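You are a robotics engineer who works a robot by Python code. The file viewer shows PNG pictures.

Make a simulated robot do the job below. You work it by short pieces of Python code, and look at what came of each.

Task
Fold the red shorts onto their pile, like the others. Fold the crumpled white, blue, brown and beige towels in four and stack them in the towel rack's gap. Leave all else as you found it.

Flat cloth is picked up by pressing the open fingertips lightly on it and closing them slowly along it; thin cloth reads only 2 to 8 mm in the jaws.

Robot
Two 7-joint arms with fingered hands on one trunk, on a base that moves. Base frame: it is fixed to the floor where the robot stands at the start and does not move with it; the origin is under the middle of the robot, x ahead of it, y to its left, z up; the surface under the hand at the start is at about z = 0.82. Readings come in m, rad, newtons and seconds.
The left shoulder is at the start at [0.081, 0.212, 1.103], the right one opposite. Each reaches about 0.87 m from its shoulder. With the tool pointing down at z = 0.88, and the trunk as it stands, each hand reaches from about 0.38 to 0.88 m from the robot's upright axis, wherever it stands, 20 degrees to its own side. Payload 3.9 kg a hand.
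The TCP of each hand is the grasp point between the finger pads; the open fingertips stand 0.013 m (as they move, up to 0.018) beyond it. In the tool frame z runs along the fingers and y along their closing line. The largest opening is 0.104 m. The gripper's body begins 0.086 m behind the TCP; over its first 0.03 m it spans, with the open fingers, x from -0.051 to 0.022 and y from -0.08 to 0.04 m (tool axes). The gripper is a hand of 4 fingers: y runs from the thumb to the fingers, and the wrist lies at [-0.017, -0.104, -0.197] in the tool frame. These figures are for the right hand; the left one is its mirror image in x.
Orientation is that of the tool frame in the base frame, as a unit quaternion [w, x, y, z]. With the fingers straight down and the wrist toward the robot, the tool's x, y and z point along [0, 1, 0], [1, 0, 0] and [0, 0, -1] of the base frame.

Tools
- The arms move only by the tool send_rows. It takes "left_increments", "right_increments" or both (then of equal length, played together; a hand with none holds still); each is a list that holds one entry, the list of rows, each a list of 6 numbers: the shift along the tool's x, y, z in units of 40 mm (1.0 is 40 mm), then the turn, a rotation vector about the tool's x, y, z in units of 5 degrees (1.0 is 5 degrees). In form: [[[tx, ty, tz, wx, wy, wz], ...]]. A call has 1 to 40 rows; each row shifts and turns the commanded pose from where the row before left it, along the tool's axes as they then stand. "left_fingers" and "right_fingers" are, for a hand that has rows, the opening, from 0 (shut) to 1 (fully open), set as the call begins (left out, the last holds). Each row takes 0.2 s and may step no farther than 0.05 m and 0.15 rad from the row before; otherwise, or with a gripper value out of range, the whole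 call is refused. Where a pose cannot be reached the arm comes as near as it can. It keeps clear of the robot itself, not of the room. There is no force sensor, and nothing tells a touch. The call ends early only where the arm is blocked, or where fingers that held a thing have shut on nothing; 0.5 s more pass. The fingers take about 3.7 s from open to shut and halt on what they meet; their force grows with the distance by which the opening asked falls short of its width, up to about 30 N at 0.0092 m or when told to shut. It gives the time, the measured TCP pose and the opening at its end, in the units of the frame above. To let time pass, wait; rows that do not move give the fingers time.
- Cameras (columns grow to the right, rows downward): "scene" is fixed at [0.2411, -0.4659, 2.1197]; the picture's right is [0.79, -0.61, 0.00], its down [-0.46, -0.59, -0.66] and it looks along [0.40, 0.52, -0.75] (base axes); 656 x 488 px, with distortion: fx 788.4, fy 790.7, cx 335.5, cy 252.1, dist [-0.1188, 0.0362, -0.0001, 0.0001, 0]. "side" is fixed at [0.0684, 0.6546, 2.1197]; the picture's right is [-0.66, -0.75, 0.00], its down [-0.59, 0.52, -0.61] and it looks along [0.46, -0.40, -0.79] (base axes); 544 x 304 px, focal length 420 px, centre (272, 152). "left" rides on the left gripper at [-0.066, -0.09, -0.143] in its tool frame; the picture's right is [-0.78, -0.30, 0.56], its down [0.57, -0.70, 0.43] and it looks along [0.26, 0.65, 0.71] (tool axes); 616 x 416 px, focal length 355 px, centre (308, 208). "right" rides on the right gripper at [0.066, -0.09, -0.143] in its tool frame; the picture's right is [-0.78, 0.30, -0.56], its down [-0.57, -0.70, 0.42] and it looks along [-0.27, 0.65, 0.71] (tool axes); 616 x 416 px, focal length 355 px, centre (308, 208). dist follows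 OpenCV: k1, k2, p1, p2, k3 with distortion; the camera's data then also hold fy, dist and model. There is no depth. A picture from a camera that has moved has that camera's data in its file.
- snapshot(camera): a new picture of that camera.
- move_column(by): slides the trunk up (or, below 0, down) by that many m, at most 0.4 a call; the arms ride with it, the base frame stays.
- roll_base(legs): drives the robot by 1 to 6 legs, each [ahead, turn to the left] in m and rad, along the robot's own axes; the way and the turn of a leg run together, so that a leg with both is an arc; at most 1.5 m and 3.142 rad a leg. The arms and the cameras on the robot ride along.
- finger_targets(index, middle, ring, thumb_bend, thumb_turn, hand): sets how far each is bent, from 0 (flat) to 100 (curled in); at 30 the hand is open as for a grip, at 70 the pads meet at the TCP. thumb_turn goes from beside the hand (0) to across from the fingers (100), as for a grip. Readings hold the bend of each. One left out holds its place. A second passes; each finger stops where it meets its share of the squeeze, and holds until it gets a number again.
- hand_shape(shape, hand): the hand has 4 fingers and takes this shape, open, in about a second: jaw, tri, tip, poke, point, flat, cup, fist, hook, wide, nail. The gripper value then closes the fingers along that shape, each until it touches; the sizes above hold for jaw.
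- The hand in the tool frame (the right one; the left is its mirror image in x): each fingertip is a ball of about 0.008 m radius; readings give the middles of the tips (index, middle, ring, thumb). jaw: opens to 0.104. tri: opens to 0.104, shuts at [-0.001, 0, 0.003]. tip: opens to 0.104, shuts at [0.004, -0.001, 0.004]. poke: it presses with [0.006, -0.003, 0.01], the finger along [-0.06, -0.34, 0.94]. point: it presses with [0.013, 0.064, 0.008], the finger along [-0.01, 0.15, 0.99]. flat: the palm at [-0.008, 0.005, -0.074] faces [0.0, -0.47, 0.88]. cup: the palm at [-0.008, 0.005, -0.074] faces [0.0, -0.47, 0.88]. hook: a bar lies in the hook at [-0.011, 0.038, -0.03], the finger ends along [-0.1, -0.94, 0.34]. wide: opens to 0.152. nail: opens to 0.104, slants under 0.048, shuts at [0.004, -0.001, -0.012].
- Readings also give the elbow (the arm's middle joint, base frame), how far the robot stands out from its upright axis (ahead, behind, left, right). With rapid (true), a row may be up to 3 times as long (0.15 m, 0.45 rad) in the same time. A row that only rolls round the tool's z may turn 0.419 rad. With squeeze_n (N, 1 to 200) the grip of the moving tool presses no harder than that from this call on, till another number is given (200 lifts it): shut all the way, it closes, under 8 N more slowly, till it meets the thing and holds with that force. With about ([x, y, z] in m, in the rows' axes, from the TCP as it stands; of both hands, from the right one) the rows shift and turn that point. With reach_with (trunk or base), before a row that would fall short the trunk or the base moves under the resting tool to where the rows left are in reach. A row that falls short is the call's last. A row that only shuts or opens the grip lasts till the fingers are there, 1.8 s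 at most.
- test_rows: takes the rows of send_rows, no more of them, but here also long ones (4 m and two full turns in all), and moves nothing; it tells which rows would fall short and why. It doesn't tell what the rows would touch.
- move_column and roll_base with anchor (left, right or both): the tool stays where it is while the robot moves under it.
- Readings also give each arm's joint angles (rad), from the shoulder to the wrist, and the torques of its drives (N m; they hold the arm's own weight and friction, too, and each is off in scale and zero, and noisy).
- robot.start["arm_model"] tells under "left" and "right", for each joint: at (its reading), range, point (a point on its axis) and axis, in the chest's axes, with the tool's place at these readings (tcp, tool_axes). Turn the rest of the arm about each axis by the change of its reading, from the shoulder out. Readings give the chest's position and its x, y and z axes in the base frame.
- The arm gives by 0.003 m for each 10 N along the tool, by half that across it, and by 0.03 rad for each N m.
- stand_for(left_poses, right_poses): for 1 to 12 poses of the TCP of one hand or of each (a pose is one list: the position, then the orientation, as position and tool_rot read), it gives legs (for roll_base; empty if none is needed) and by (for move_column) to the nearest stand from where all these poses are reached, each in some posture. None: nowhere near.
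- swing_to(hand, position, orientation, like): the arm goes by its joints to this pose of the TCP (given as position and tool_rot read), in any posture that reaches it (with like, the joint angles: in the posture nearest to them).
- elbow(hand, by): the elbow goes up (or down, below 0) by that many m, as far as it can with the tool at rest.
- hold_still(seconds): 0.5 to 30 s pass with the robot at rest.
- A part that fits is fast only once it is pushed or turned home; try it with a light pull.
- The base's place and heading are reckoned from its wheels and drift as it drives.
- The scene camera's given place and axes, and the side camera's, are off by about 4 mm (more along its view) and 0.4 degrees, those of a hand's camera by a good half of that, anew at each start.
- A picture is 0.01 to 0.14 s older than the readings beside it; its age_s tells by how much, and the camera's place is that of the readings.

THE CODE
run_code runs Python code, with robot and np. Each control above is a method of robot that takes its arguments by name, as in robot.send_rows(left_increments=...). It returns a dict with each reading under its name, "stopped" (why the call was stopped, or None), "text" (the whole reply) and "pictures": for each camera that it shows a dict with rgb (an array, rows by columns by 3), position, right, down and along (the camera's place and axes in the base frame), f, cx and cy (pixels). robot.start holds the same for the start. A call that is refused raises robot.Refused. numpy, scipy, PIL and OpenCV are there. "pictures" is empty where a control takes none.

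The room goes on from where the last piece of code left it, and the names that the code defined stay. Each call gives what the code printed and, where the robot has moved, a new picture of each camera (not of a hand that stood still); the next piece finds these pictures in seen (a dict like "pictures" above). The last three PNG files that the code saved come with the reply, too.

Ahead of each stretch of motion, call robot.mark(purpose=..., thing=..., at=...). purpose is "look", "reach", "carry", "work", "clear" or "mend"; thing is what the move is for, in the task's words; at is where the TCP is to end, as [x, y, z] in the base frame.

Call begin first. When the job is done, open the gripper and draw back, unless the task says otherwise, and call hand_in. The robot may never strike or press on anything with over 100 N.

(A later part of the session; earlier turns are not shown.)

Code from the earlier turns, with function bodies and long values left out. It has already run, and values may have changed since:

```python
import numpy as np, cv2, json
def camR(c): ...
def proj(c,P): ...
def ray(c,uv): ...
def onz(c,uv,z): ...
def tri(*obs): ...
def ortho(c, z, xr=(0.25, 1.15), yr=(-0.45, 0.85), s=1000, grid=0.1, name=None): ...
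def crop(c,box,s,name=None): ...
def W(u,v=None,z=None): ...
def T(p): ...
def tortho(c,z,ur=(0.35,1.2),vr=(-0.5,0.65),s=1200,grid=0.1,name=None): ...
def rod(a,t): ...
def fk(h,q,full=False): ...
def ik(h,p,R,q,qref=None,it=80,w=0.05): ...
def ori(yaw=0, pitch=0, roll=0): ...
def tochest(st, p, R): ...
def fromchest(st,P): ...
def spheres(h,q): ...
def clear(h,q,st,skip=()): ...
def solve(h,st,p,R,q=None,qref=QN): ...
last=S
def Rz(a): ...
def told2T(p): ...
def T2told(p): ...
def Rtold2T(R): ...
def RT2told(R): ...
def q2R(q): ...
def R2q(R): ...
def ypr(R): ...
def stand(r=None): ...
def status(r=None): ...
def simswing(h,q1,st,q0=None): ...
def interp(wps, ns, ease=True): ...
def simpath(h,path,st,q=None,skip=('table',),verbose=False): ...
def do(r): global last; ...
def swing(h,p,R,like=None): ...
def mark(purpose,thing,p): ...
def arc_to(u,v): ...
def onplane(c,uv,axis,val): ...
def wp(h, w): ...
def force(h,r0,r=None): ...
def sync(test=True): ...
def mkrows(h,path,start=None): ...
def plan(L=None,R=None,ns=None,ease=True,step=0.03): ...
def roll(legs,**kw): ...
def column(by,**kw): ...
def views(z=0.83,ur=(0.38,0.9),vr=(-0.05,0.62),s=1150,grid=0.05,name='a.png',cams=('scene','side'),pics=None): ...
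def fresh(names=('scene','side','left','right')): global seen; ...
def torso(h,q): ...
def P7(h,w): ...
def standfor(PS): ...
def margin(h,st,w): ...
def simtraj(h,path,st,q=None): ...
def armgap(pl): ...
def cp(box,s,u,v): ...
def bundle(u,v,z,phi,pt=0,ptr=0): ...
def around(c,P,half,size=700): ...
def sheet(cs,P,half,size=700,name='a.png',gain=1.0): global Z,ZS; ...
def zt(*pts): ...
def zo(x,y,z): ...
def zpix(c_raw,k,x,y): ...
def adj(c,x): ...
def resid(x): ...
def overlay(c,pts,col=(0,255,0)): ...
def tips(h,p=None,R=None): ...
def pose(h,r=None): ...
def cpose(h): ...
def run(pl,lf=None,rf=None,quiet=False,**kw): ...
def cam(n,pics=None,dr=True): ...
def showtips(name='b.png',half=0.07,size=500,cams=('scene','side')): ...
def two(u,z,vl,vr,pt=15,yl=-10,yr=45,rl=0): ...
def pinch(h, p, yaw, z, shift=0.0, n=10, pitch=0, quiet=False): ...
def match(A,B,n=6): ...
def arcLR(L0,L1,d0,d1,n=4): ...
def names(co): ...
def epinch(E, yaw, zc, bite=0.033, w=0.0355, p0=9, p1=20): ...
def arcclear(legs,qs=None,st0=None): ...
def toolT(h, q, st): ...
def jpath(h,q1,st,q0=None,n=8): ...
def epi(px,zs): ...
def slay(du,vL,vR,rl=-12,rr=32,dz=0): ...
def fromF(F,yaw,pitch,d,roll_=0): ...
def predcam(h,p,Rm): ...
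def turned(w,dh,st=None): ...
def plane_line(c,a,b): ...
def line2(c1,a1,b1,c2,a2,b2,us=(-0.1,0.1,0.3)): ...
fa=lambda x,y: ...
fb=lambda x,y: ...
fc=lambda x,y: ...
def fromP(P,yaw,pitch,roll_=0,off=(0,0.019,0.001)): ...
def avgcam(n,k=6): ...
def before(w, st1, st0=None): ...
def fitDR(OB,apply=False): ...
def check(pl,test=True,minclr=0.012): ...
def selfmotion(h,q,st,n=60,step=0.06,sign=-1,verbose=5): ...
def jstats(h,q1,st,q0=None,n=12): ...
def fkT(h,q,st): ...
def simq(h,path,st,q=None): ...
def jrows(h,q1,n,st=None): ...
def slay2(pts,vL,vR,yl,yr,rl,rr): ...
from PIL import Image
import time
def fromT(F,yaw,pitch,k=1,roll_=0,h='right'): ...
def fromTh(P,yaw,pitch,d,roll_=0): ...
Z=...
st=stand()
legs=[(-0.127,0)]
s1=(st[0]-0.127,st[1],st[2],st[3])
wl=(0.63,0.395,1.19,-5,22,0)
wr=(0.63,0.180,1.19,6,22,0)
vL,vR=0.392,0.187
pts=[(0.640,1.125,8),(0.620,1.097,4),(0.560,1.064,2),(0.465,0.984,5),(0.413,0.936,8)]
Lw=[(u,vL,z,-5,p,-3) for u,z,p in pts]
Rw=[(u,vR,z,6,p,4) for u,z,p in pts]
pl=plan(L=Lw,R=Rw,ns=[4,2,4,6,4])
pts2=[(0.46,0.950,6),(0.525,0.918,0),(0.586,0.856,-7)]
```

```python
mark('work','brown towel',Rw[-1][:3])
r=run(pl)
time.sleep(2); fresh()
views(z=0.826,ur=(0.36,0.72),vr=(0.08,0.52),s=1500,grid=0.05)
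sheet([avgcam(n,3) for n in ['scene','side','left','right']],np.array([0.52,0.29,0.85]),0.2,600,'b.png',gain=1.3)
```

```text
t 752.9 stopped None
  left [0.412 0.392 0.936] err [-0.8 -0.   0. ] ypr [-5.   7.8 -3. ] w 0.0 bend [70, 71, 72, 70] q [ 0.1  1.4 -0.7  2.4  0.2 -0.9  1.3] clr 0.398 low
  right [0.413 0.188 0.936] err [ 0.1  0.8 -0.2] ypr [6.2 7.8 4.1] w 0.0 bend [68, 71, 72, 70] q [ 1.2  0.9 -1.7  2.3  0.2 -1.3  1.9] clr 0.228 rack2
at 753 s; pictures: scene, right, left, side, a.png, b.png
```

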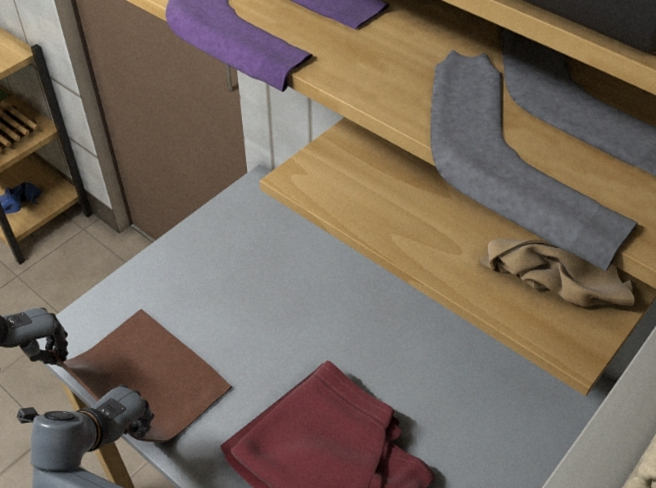

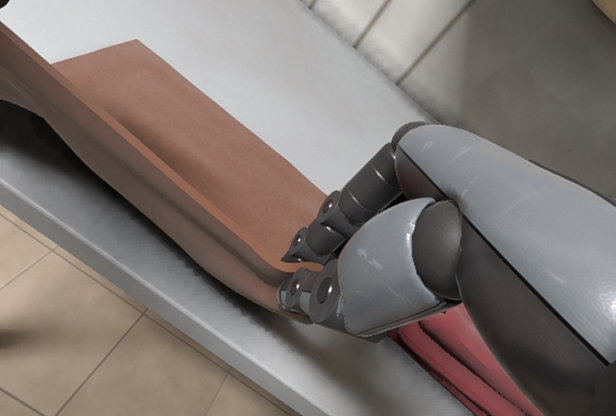

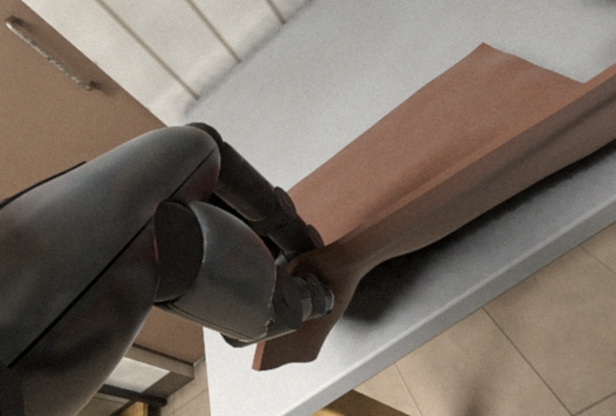

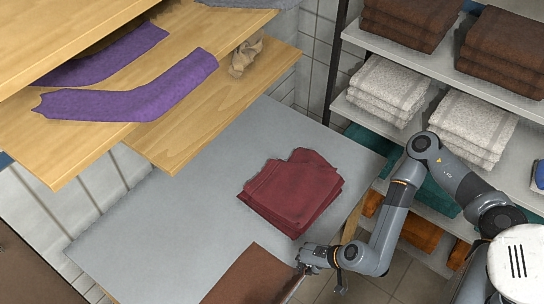

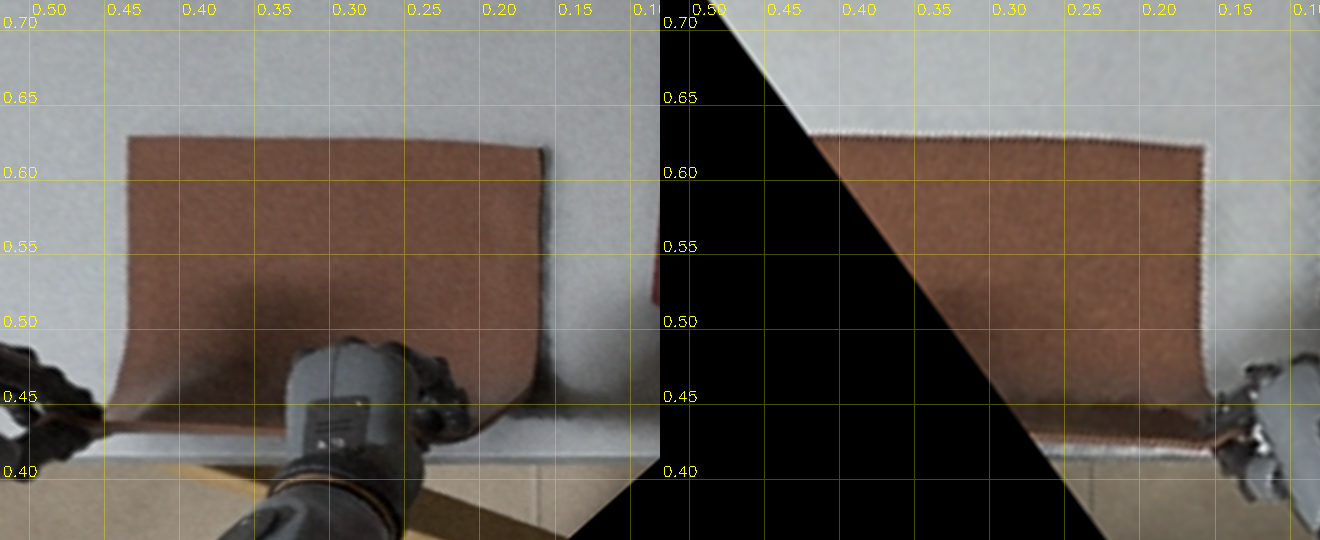

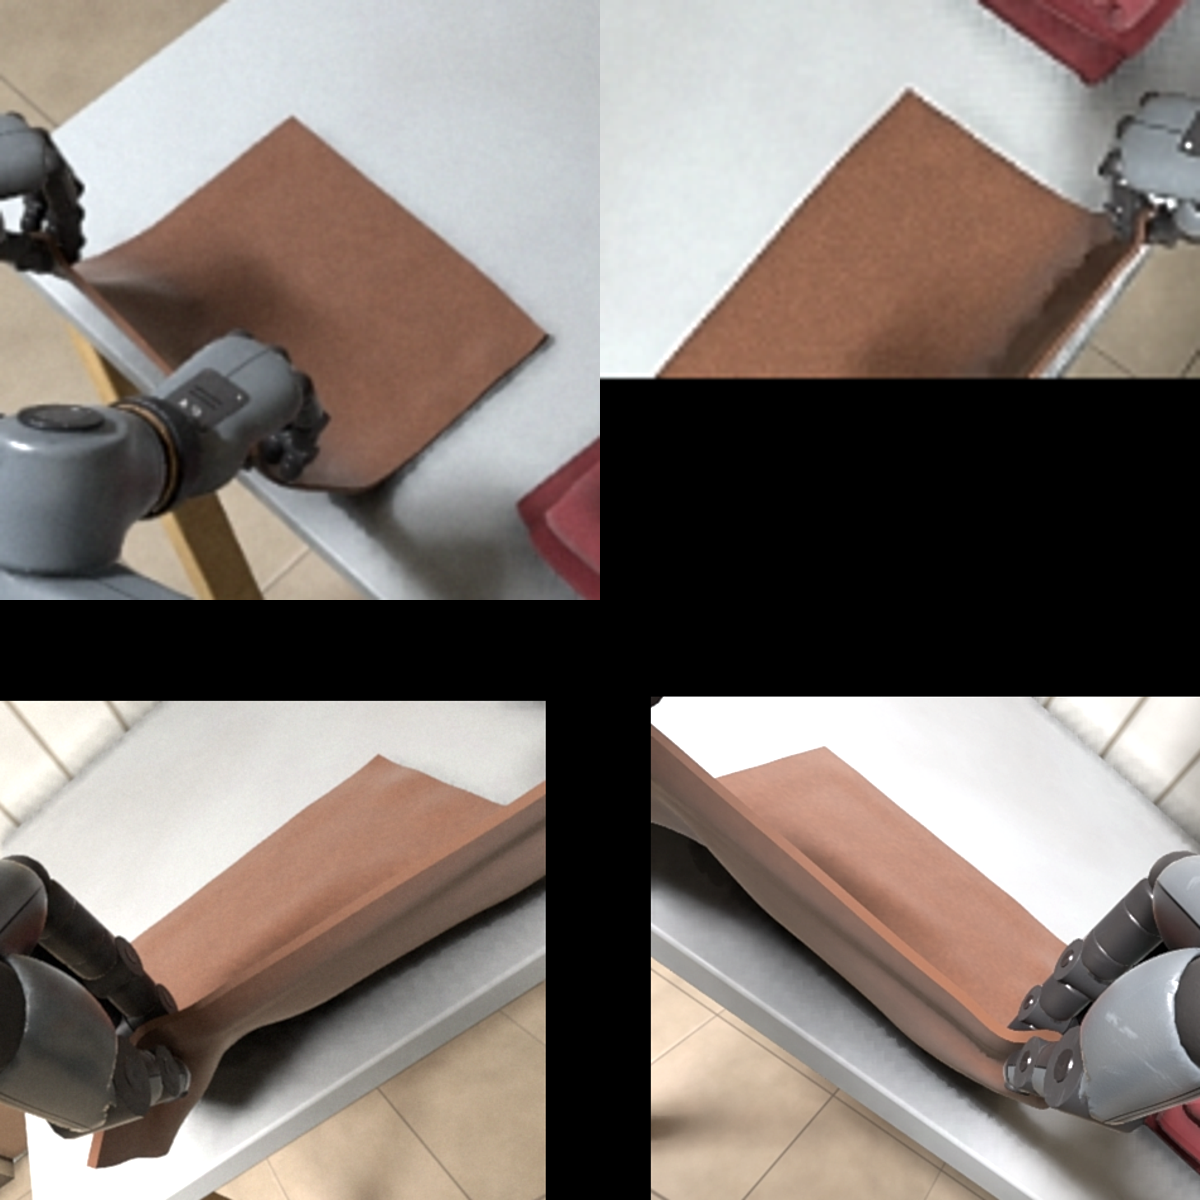

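```python
pts2=[(0.464,0.950,6),(0.530,0.918,0),(0.591,0.857,-7)]
Lw=[(u,0.391,z,-3,p,-3) for u,z,p in pts2]; Rw=[(u-0.002,0.186,z,4,p,4) for u,z,p in pts2]
pl=plan(L=Lw,R=Rw,ns=[4,4,6])
if check(pl):
    mark('work','brown towel',Rw[-1][:3])
    r=run(pl)
    time.sleep(1.5); fresh()
    views(z=0.83,ur=(0.40,0.72),vr=(0.08,0.52),s=1500,grid=0.05)
    sheet([avgcam(n,3) for n in ['scene','side','left','right']],np.array([0.56,0.29,0.84]),0.17,600,'b.png',gain=1.3)
```

```text
left 14 rows; max step 0.020 0.030 [ 0.71  0.88 -0.98  1.6   0.73 -0.98  0.88] err 0.0002 clr 0.286 ('low', 18, 13)
right 14 rows; max step 0.020 0.030 [ 1.28  0.59 -1.67  1.45  0.85 -0.86  1.46] err 0.0 clr 0.228 ('rack2', 5, 0)
arm gap 0.044 13 [21, 21]
every row is in reach
t 756.9 stopped None
  left [0.591 0.391 0.858] err [ 0.1 -0.1  1.3] ypr [-2.9 -6.8 -2.8] w 0.0 bend [70, 71, 72, 71] q [ 0.7  0.9 -1.   1.6  0.7 -1.   0.9] clr 0.284 low
  right [0.59  0.186 0.857] err [0.5 0.4 0. ] ypr [ 4.  -7.1  4. ] w 0.0 bend [68, 71, 72, 70] q [ 1.3  0.6 -1.7  1.4  0.8 -0.9  1.5] clr 0.248 low
at 757 s; pictures: scene, right, left, side, a.png, b.png
```

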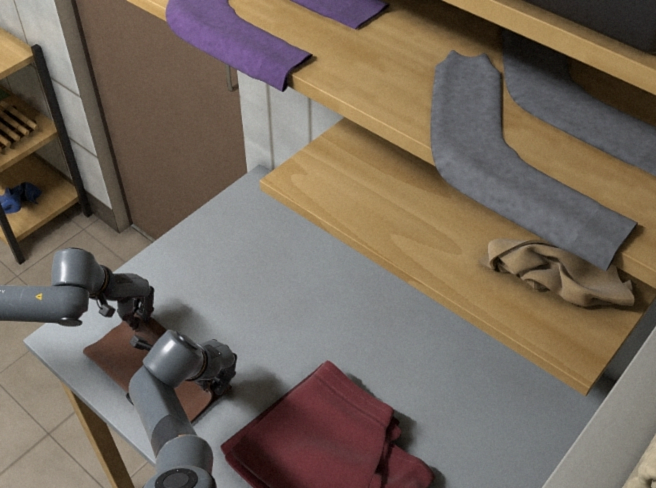

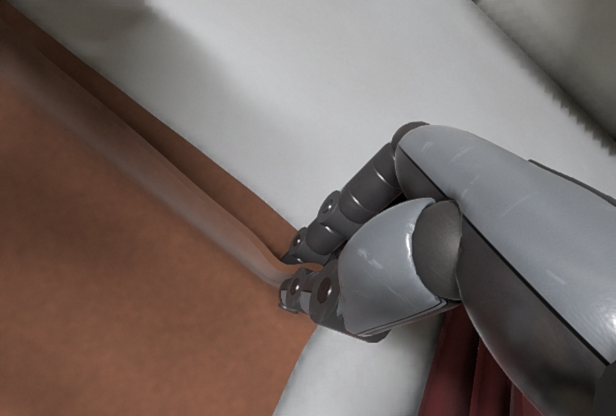

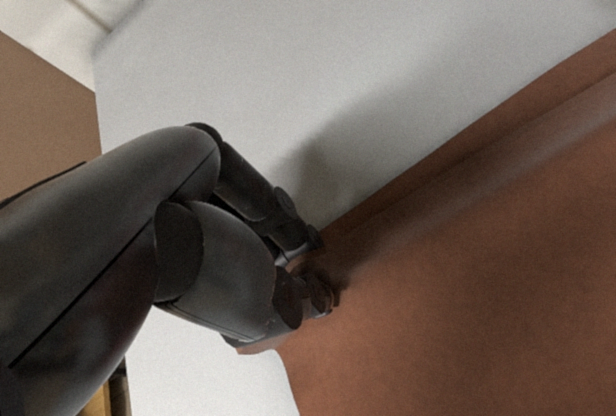

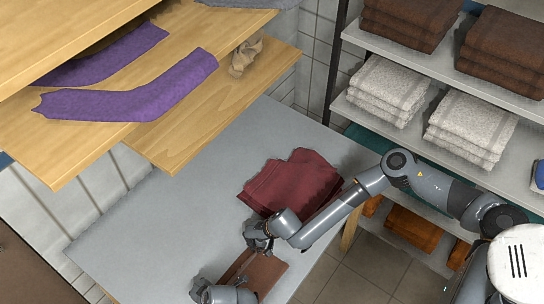

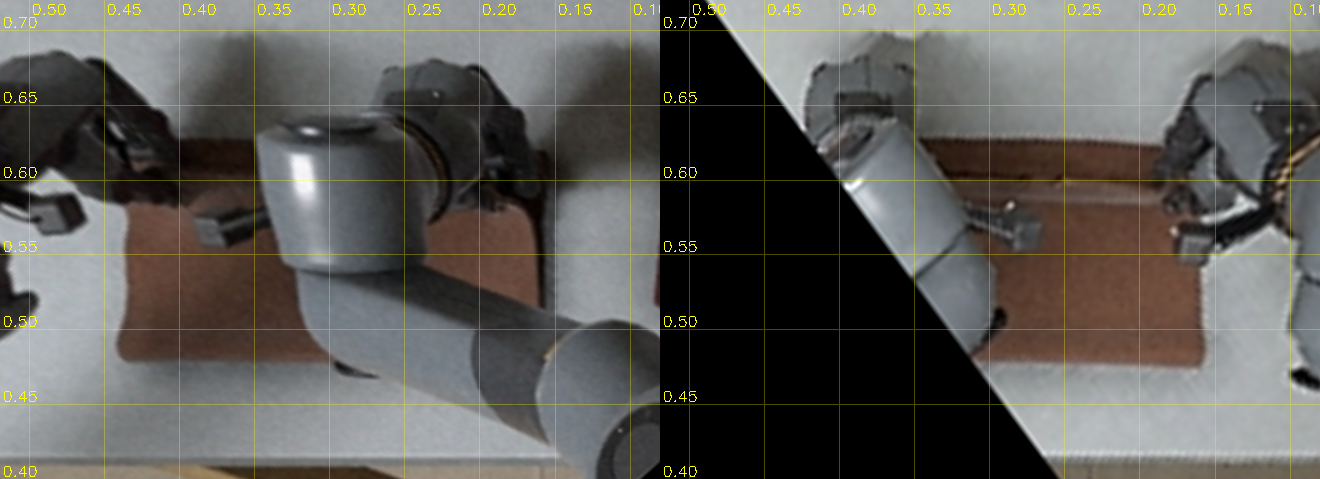

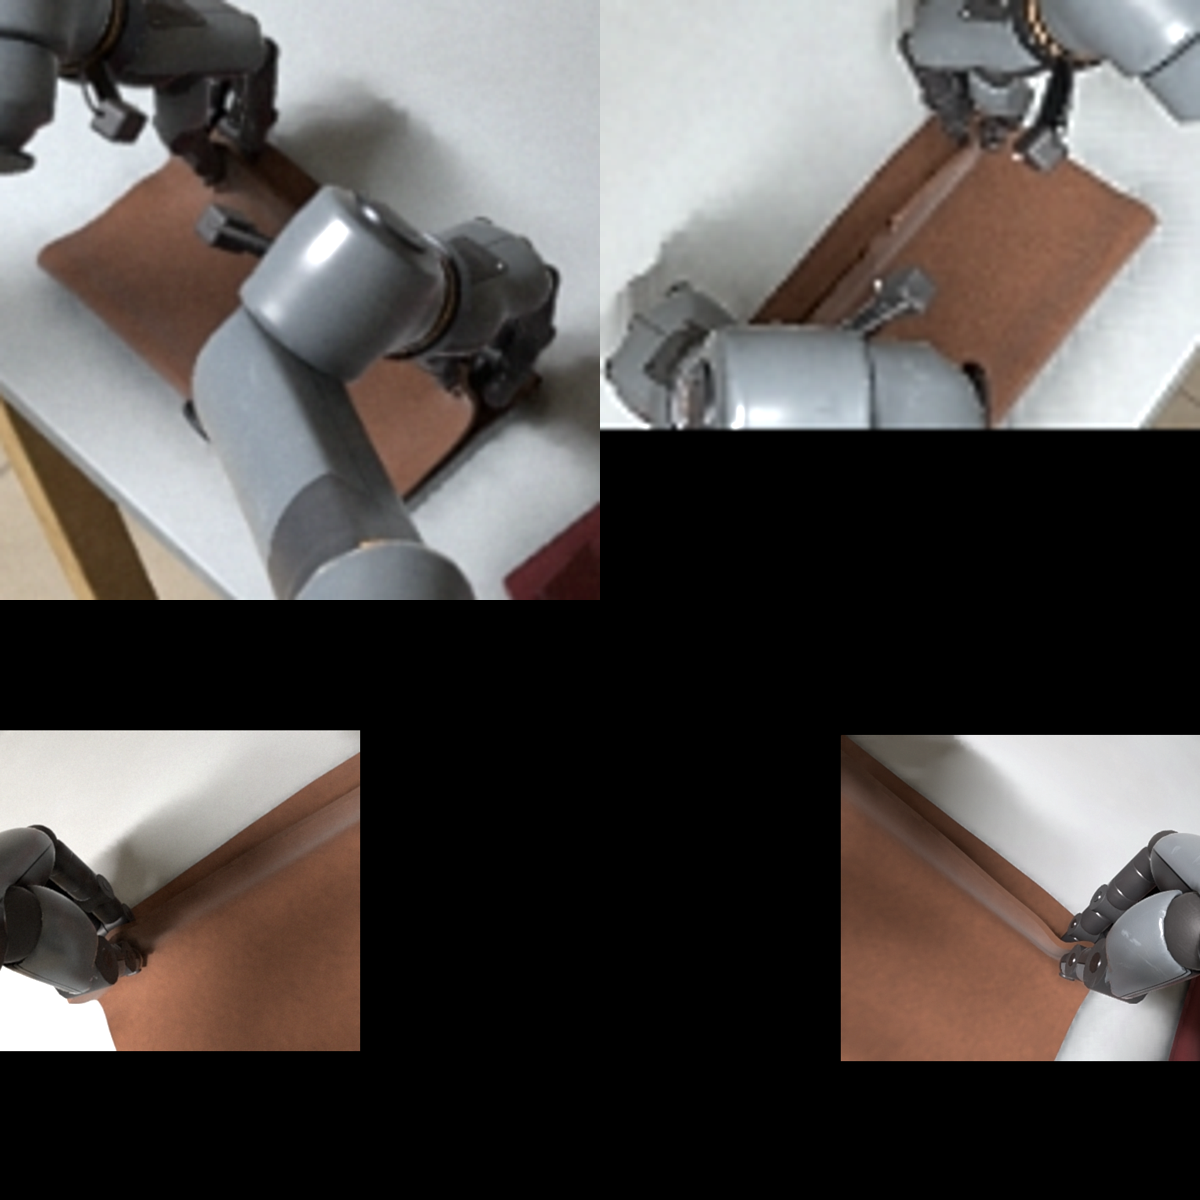

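```python
Lw=[(0.597,0.391,0.857,-3,-7,-3),(0.613,0.391,0.862,-3,-7,-3),(0.622,0.395,0.905,-8,-3,-2),(0.585,0.44,0.935,-48,2,0)]
Rw=[(0.595,0.186,0.857,4,-7,4),(0.611,0.186,0.862,4,-7,4),(0.620,0.180,0.905,4,-3,3),(0.585,0.12,0.98,4,5,0)]
pl=plan(L=Lw,R=Rw,ns=[2,5,3,7])
if check(pl):
    mark('clear','brown towel',Lw[-1][:3])
    r=run(pl,lf=0.52,rf=0.35)
    time.sleep(1.5); fresh()
    views(z=0.83,ur=(0.40,0.72),vr=(0.08,0.52),s=1500,grid=0.05)
    sheet([avgcam(n,3) for n in ['scene','side','left','right']],np.array([0.55,0.29,0.83]),0.17,600,'b.png',gain=1.3)
```

```text
left 17 rows; max step 0.019 0.132 [ 0.76  1.16 -0.87  1.64  1.55 -0.82 -0.36] err 0.0001 clr 0.239 ('low', 20, 10)
right 17 rows; max step 0.018 0.030 [ 1.38  0.95 -1.63  1.88  0.66 -0.99  1.55] err 0.0001 clr 0.193 ('low', 19, 12)
arm gap 0.044 6 [21, 21]
every row is in reach
t 761.3 stopped None
  left [0.585 0.44  0.936] err [ 0.1 -0.5  1.5] ypr [-48.    2.   -0.1] w 0.0534 bend [49, 49, 50, 50] q [ 0.8  1.1 -0.8  1.6  1.6 -0.8 -0.4] clr 0.269 low
  right [0.585 0.12  0.98 ] err [ 0.   0.2 -0.2] ypr [ 3.9  4.9 -0. ] w 0.0382 bend [56, 56, 56, 54] q [ 1.4  1.  -1.6  1.9  0.7 -1.   1.5] clr 0.199 low
at 761 s; pictures: scene, right, left, side, a.png, b.png
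```

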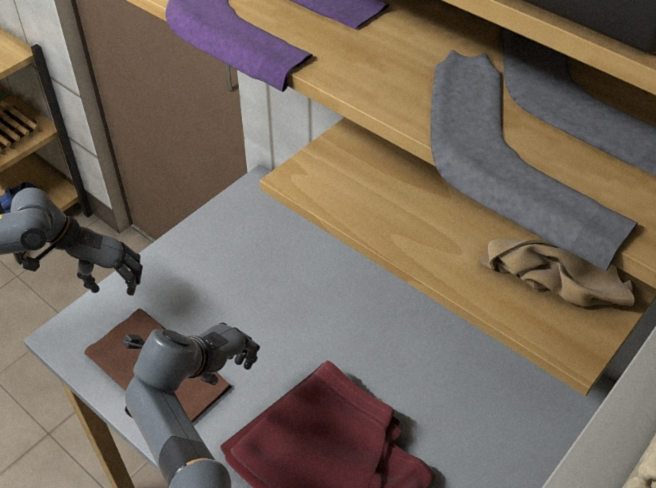

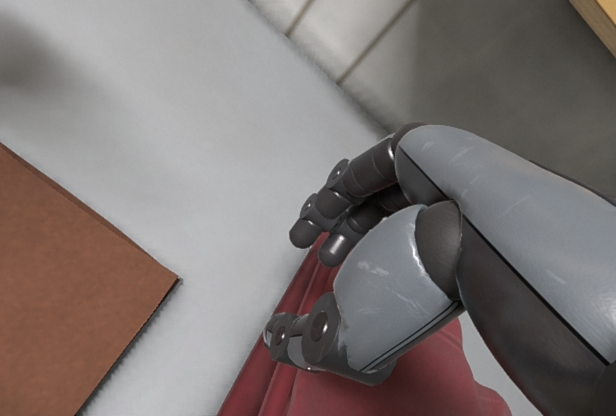

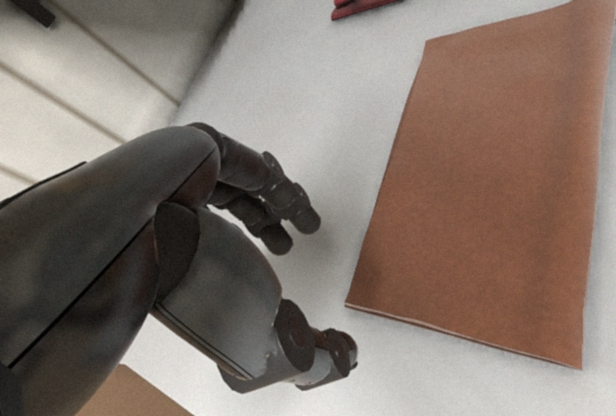

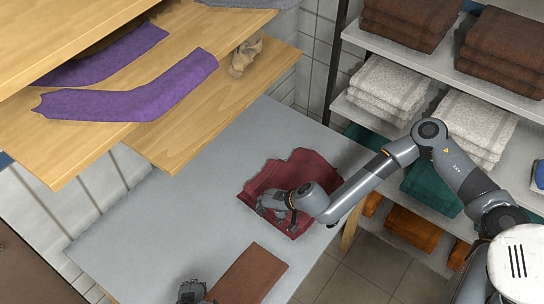

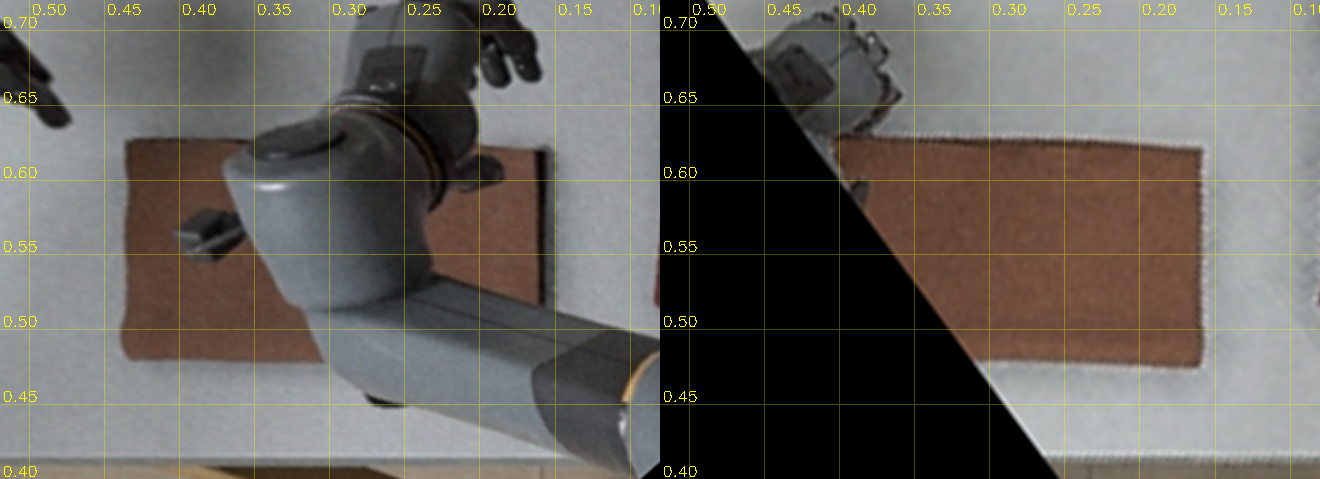

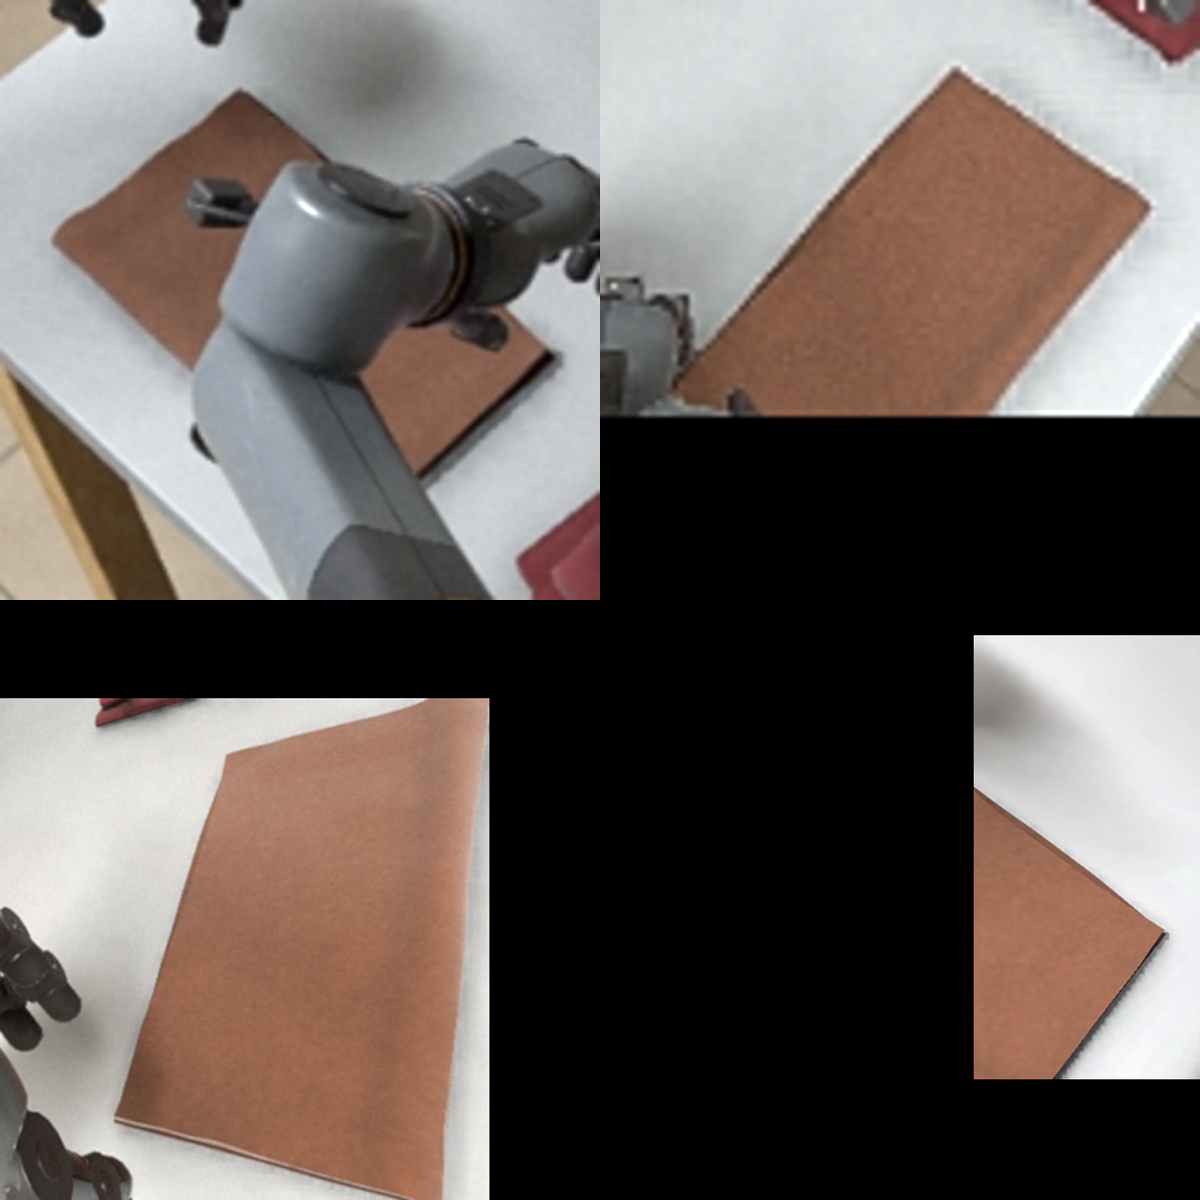

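```python
cl=cam('left'); print('left cam corners',onz(cl,(345,304),0.826).round(3),onz(cl,(582,369),0.826).round(3),onz(cl,(426,40),0.828).round(3))
w0,wc,nc=epinch((0.552,0.435),-91,0.834,0.051,0.0535,4,9)
print(w0,wc,nc)
up=(w0[0],w0[1],0.875,-88,4,0)
pl=plan(L=[up,w0],R=[(0.53,0.04,1.0,2,8,0),(0.50,0.01,1.0,0,10,0)],ns=[8,4]); ok=check(pl)
if ok:
    mark('reach','brown towel',w0[:3])
    r=run(pl); print(tips('left').round(3))
    fresh(); sheet([avgcam(n,3) for n in ['scene','side','left','right']],np.array([0.55,0.42,0.83]),0.09,600,'b.png',gain=1.3)
```

```text
left cam corners [0.632 0.432 0.826] [0.48  0.435 0.826] [0.624 0.148 0.828]
(0.5517110857889175, 0.4184481159324985, 0.834, -91, 4, 0) [(0.551684970949039, 0.41695199775786373, 0.834, -91, 4, 0), (0.551483748431585, 0.40542396745368314, 0.834, -91, 5.75, 0), (0.5512587482099848, 0.39253371339129317, 0.834, -91, 9, 0), (0.5512587482099848, 0.39253371339129317, 0.834, -91, 9, 0)] [1, 5, 5, 2]
left 12 rows; max step 0.013 0.115 [ 0.8   0.82 -0.83  1.13  1.87 -1.23 -1.43] err 0.0002 clr 0.272 ('low', 19, 0)
right 12 rows; max step 0.015 0.015 [ 1.25  1.43 -1.65  2.32  0.38 -0.99  1.68] err 0.0002 clr 0.142 ('rack2', 5, 11)
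arm gap 0.238 0 [13, 21]
every row is in reach
t 764.7 stopped None
  left [0.552 0.418 0.839] err [ 0.3 -0.4  4.9] ypr [-91.1   4.3   0.1] w 0.0538 bend [49, 50, 50, 50] q [ 0.8  0.8 -0.8  1.1  1.9 -1.3 -1.5] clr 0.307 low
  right [0.499 0.01  1.   ] err [-0.8  0.3  0.5] ypr [ 0.2 10.1 -0. ] w 0.0382 bend [56, 56, 56, 54] q [ 1.2  1.4 -1.6  2.3  0.4 -1.   1.7] clr 0.142 rack2
[[0.542 0.385 0.836]
 [0.563 0.383 0.838]
 [0.585 0.384 0.841]
 [0.553 0.454 0.834]]
at 765 s; pictures: scene, right, left, side, b.png
```

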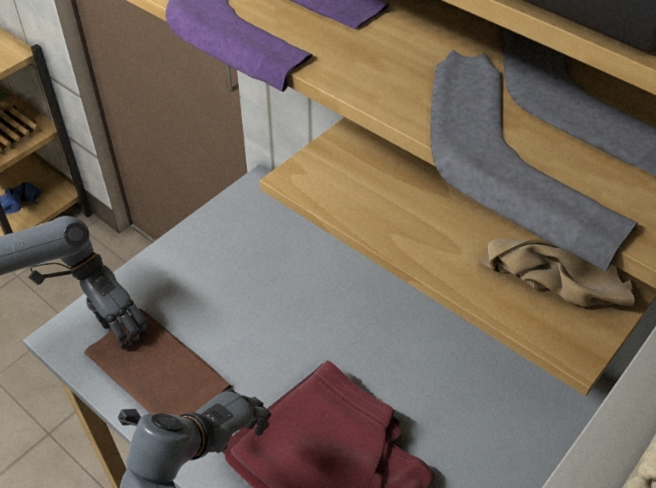

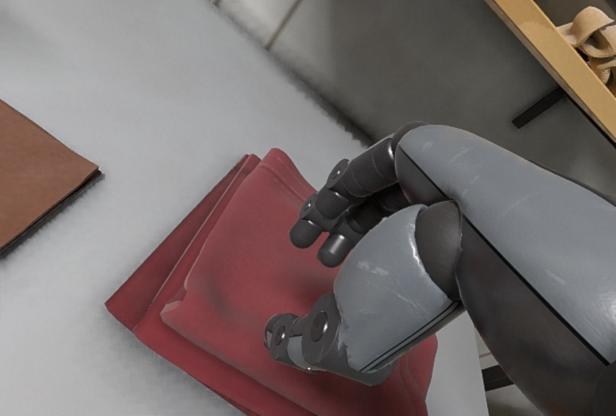

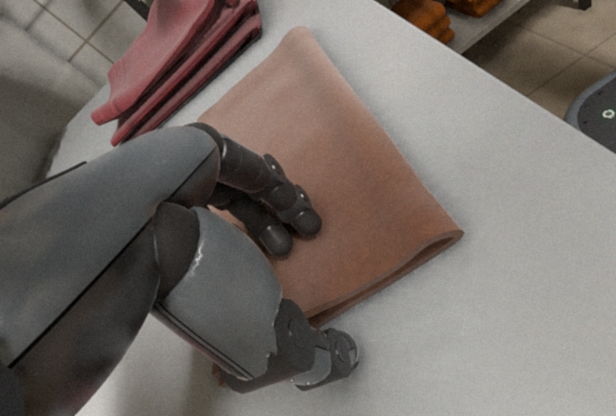

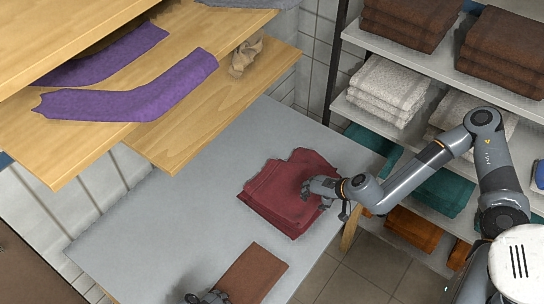

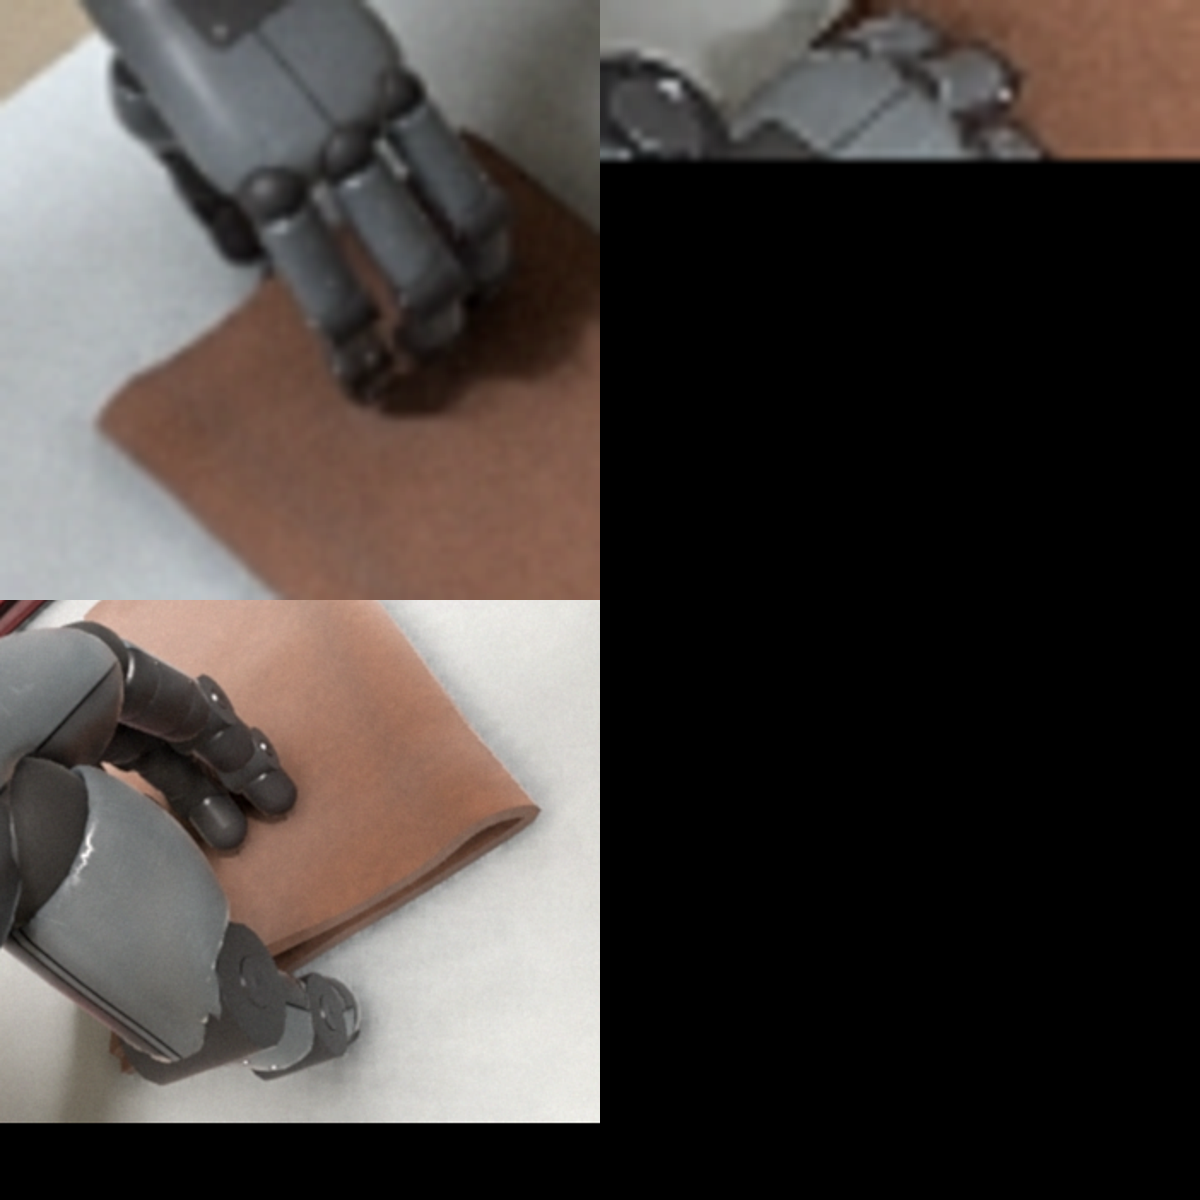

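```python
cl2=avgcam('left',6)
# corner seen from the earlier pose (cl) and now (cl2)
print('near-left',tri((cl,(582,369)),(cl2,(464,233))))
z=around(cl2,np.array([0.545,0.44,0.83]),0.04,900); Image.fromarray(overlay(z,[tips('left')[3],tips('left')[3]*[1,1,0]+[0,0,0.822]])['rgb']).save('a.png')
```

```text
near-left (array([0.48 , 0.435, 0.826]), array([0., 0.]))
at 765 s; pictures: a.png
```

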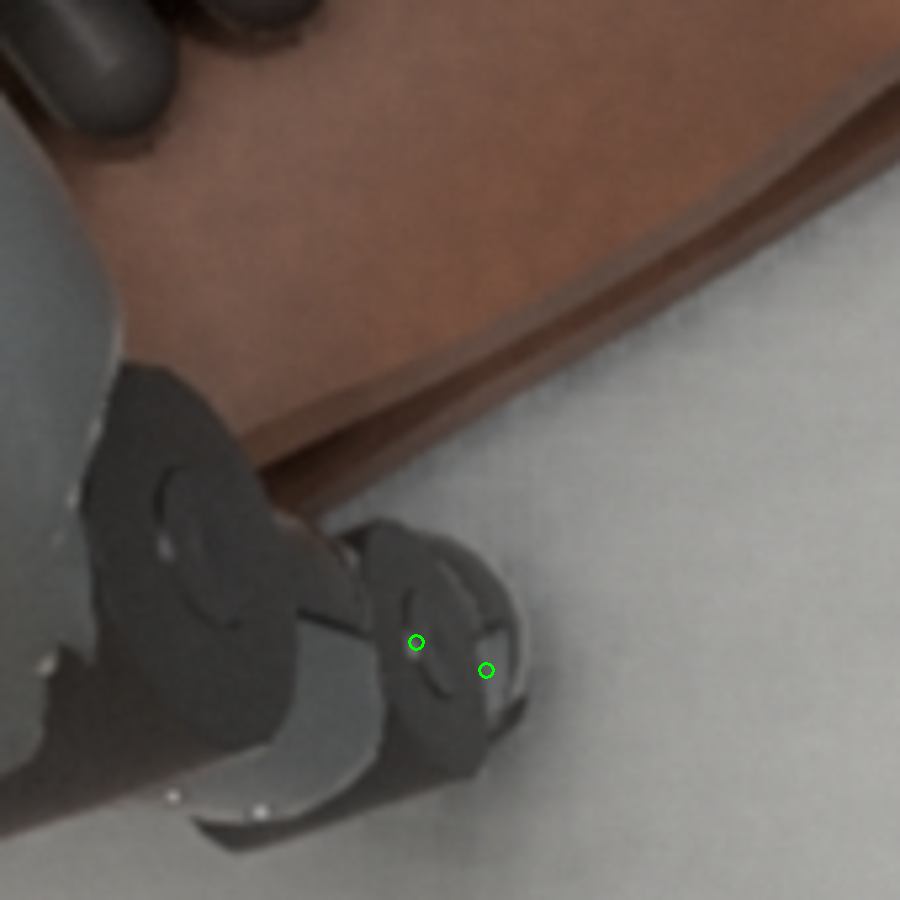

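```python
w0,wc,nc=epinch((0.552,0.435),-91,0.8325,0.051,0.0535,8.5,15)
pl=plan(L=[w0],ns=[2]); r=run(pl,quiet=True); print(tips('left').round(3),pose('left')[0])
pl=plan(L=wc,ns=nc,ease=False)
if check(pl):
    r=run(pl,lf=0); print(tips('left').round(3))
    fresh(); sheet([avgcam(n,3) for n in ['scene','left']],np.array([0.55,0.40,0.835]),0.08,700,'b.png',gain=1.3)
```

```text
[[0.541 0.384 0.842]
 [0.562 0.384 0.842]
 [0.585 0.383 0.847]
 [0.551 0.454 0.835]] [0.552 0.418 0.842]
left 13 rows; max step 0.003 0.019 [ 0.78  0.73 -0.73  0.97  1.98 -1.3  -1.57] err 0.0001 clr 0.316 ('low', 13, 3)
arm gap 0.33 0 [0, 0]
every row is in reach
t 768.7 stopped None
  left [0.553 0.395 0.842] err [1.3 2.4 9.4] ypr [-91.   14.3   0.4] w 0.0 bend [71, 71, 72, 63] q [ 0.8  0.7 -0.7  0.9  2.  -1.3 -1.6] clr 0.315 low
[[0.546 0.395 0.839]
 [0.563 0.393 0.839]
 [0.581 0.396 0.842]
 [0.554 0.413 0.834]]
at 769 s; pictures: scene, left, side, b.png
```

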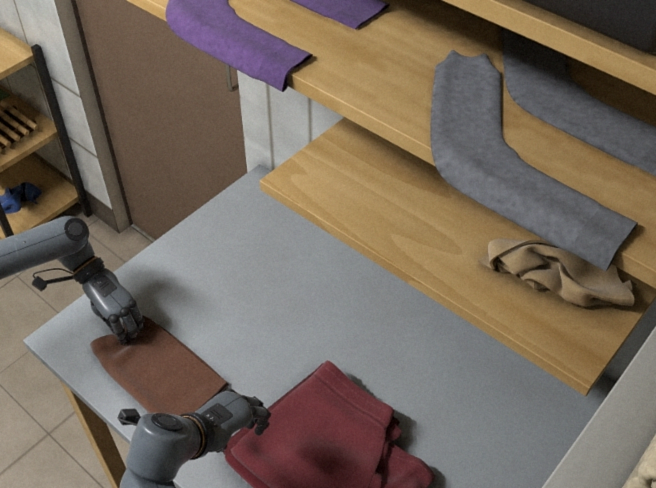

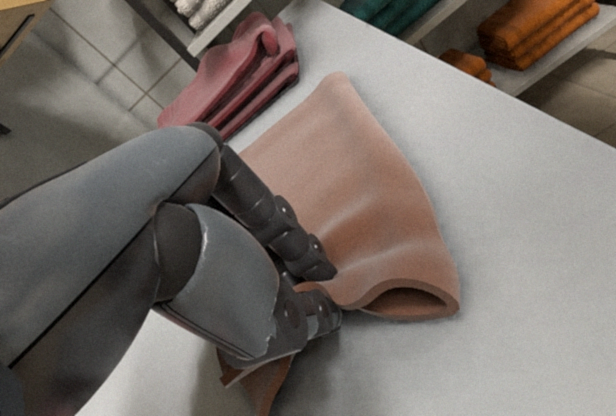

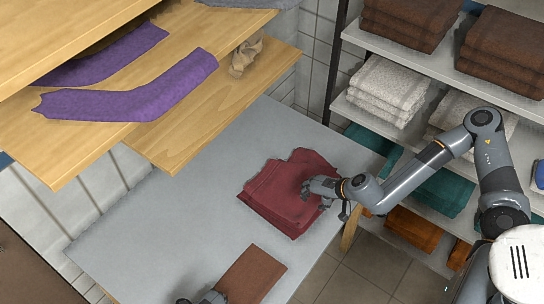

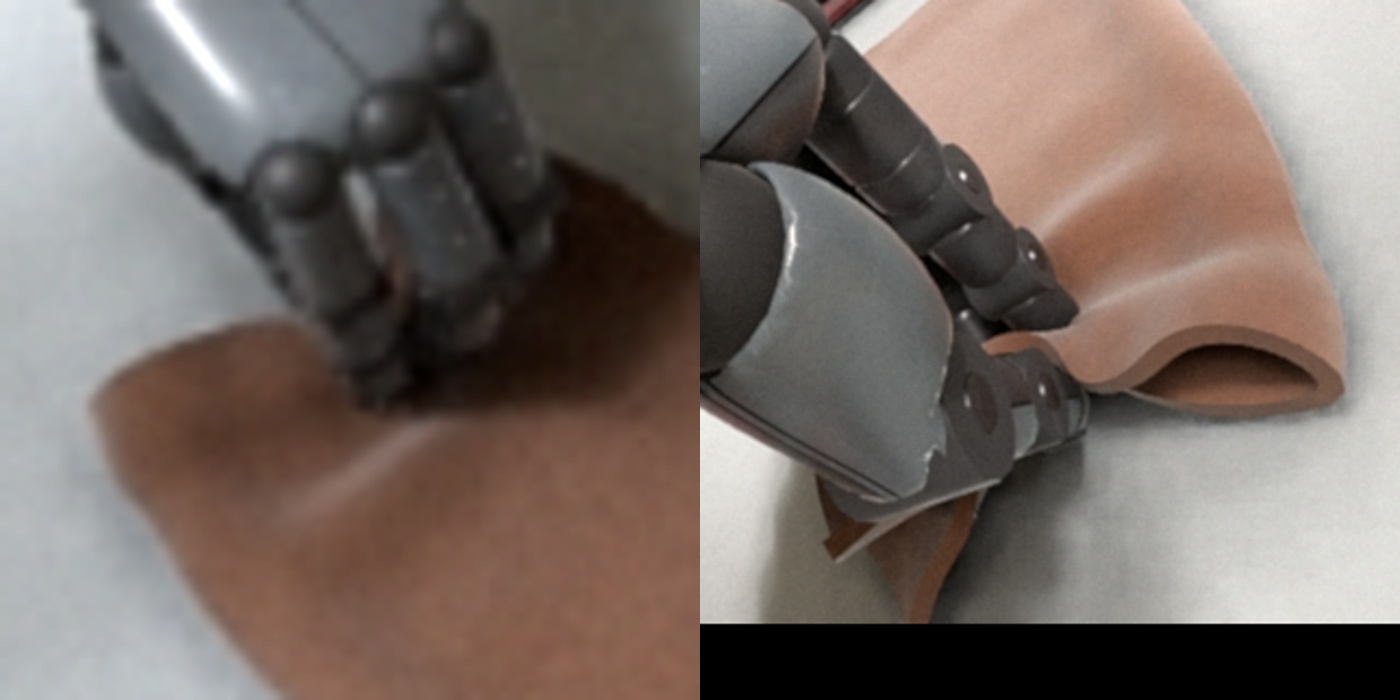

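```python
pl=plan(L=[(0.552,0.390,0.875,-91,12,0)],ns=[5])
if check(pl):
    mark('work','brown towel',(0.552,0.2,0.864))
    r=run(pl); print(tips('left').round(3))
    time.sleep(1.5); fresh(); sheet([avgcam(n,3) for n in ['scene','left']],np.array([0.55,0.39,0.855]),0.085,700,'b.png',gain=1.3)
```

```text
left 5 rows; max step 0.011 0.013 [ 0.78  0.83 -0.74  1.17  1.96 -1.28 -1.41] err 0.0002 clr 0.3 ('low', 19, 4)
arm gap 0.328 4 [20, 21]
every row is in reach
t 770.2 stopped None
  left [0.552 0.39  0.875] err [-0.2 -0.2  0.2] ypr [-91.1  12.3   0.1] w 0.0 bend [71, 71, 72, 64] q [ 0.8  0.8 -0.7  1.1  2.  -1.3 -1.4] clr 0.297 low
[[0.545 0.388 0.872]
 [0.563 0.387 0.871]
 [0.581 0.39  0.875]
 [0.553 0.406 0.869]]
at 770 s; pictures: scene, left, side, b.png
```

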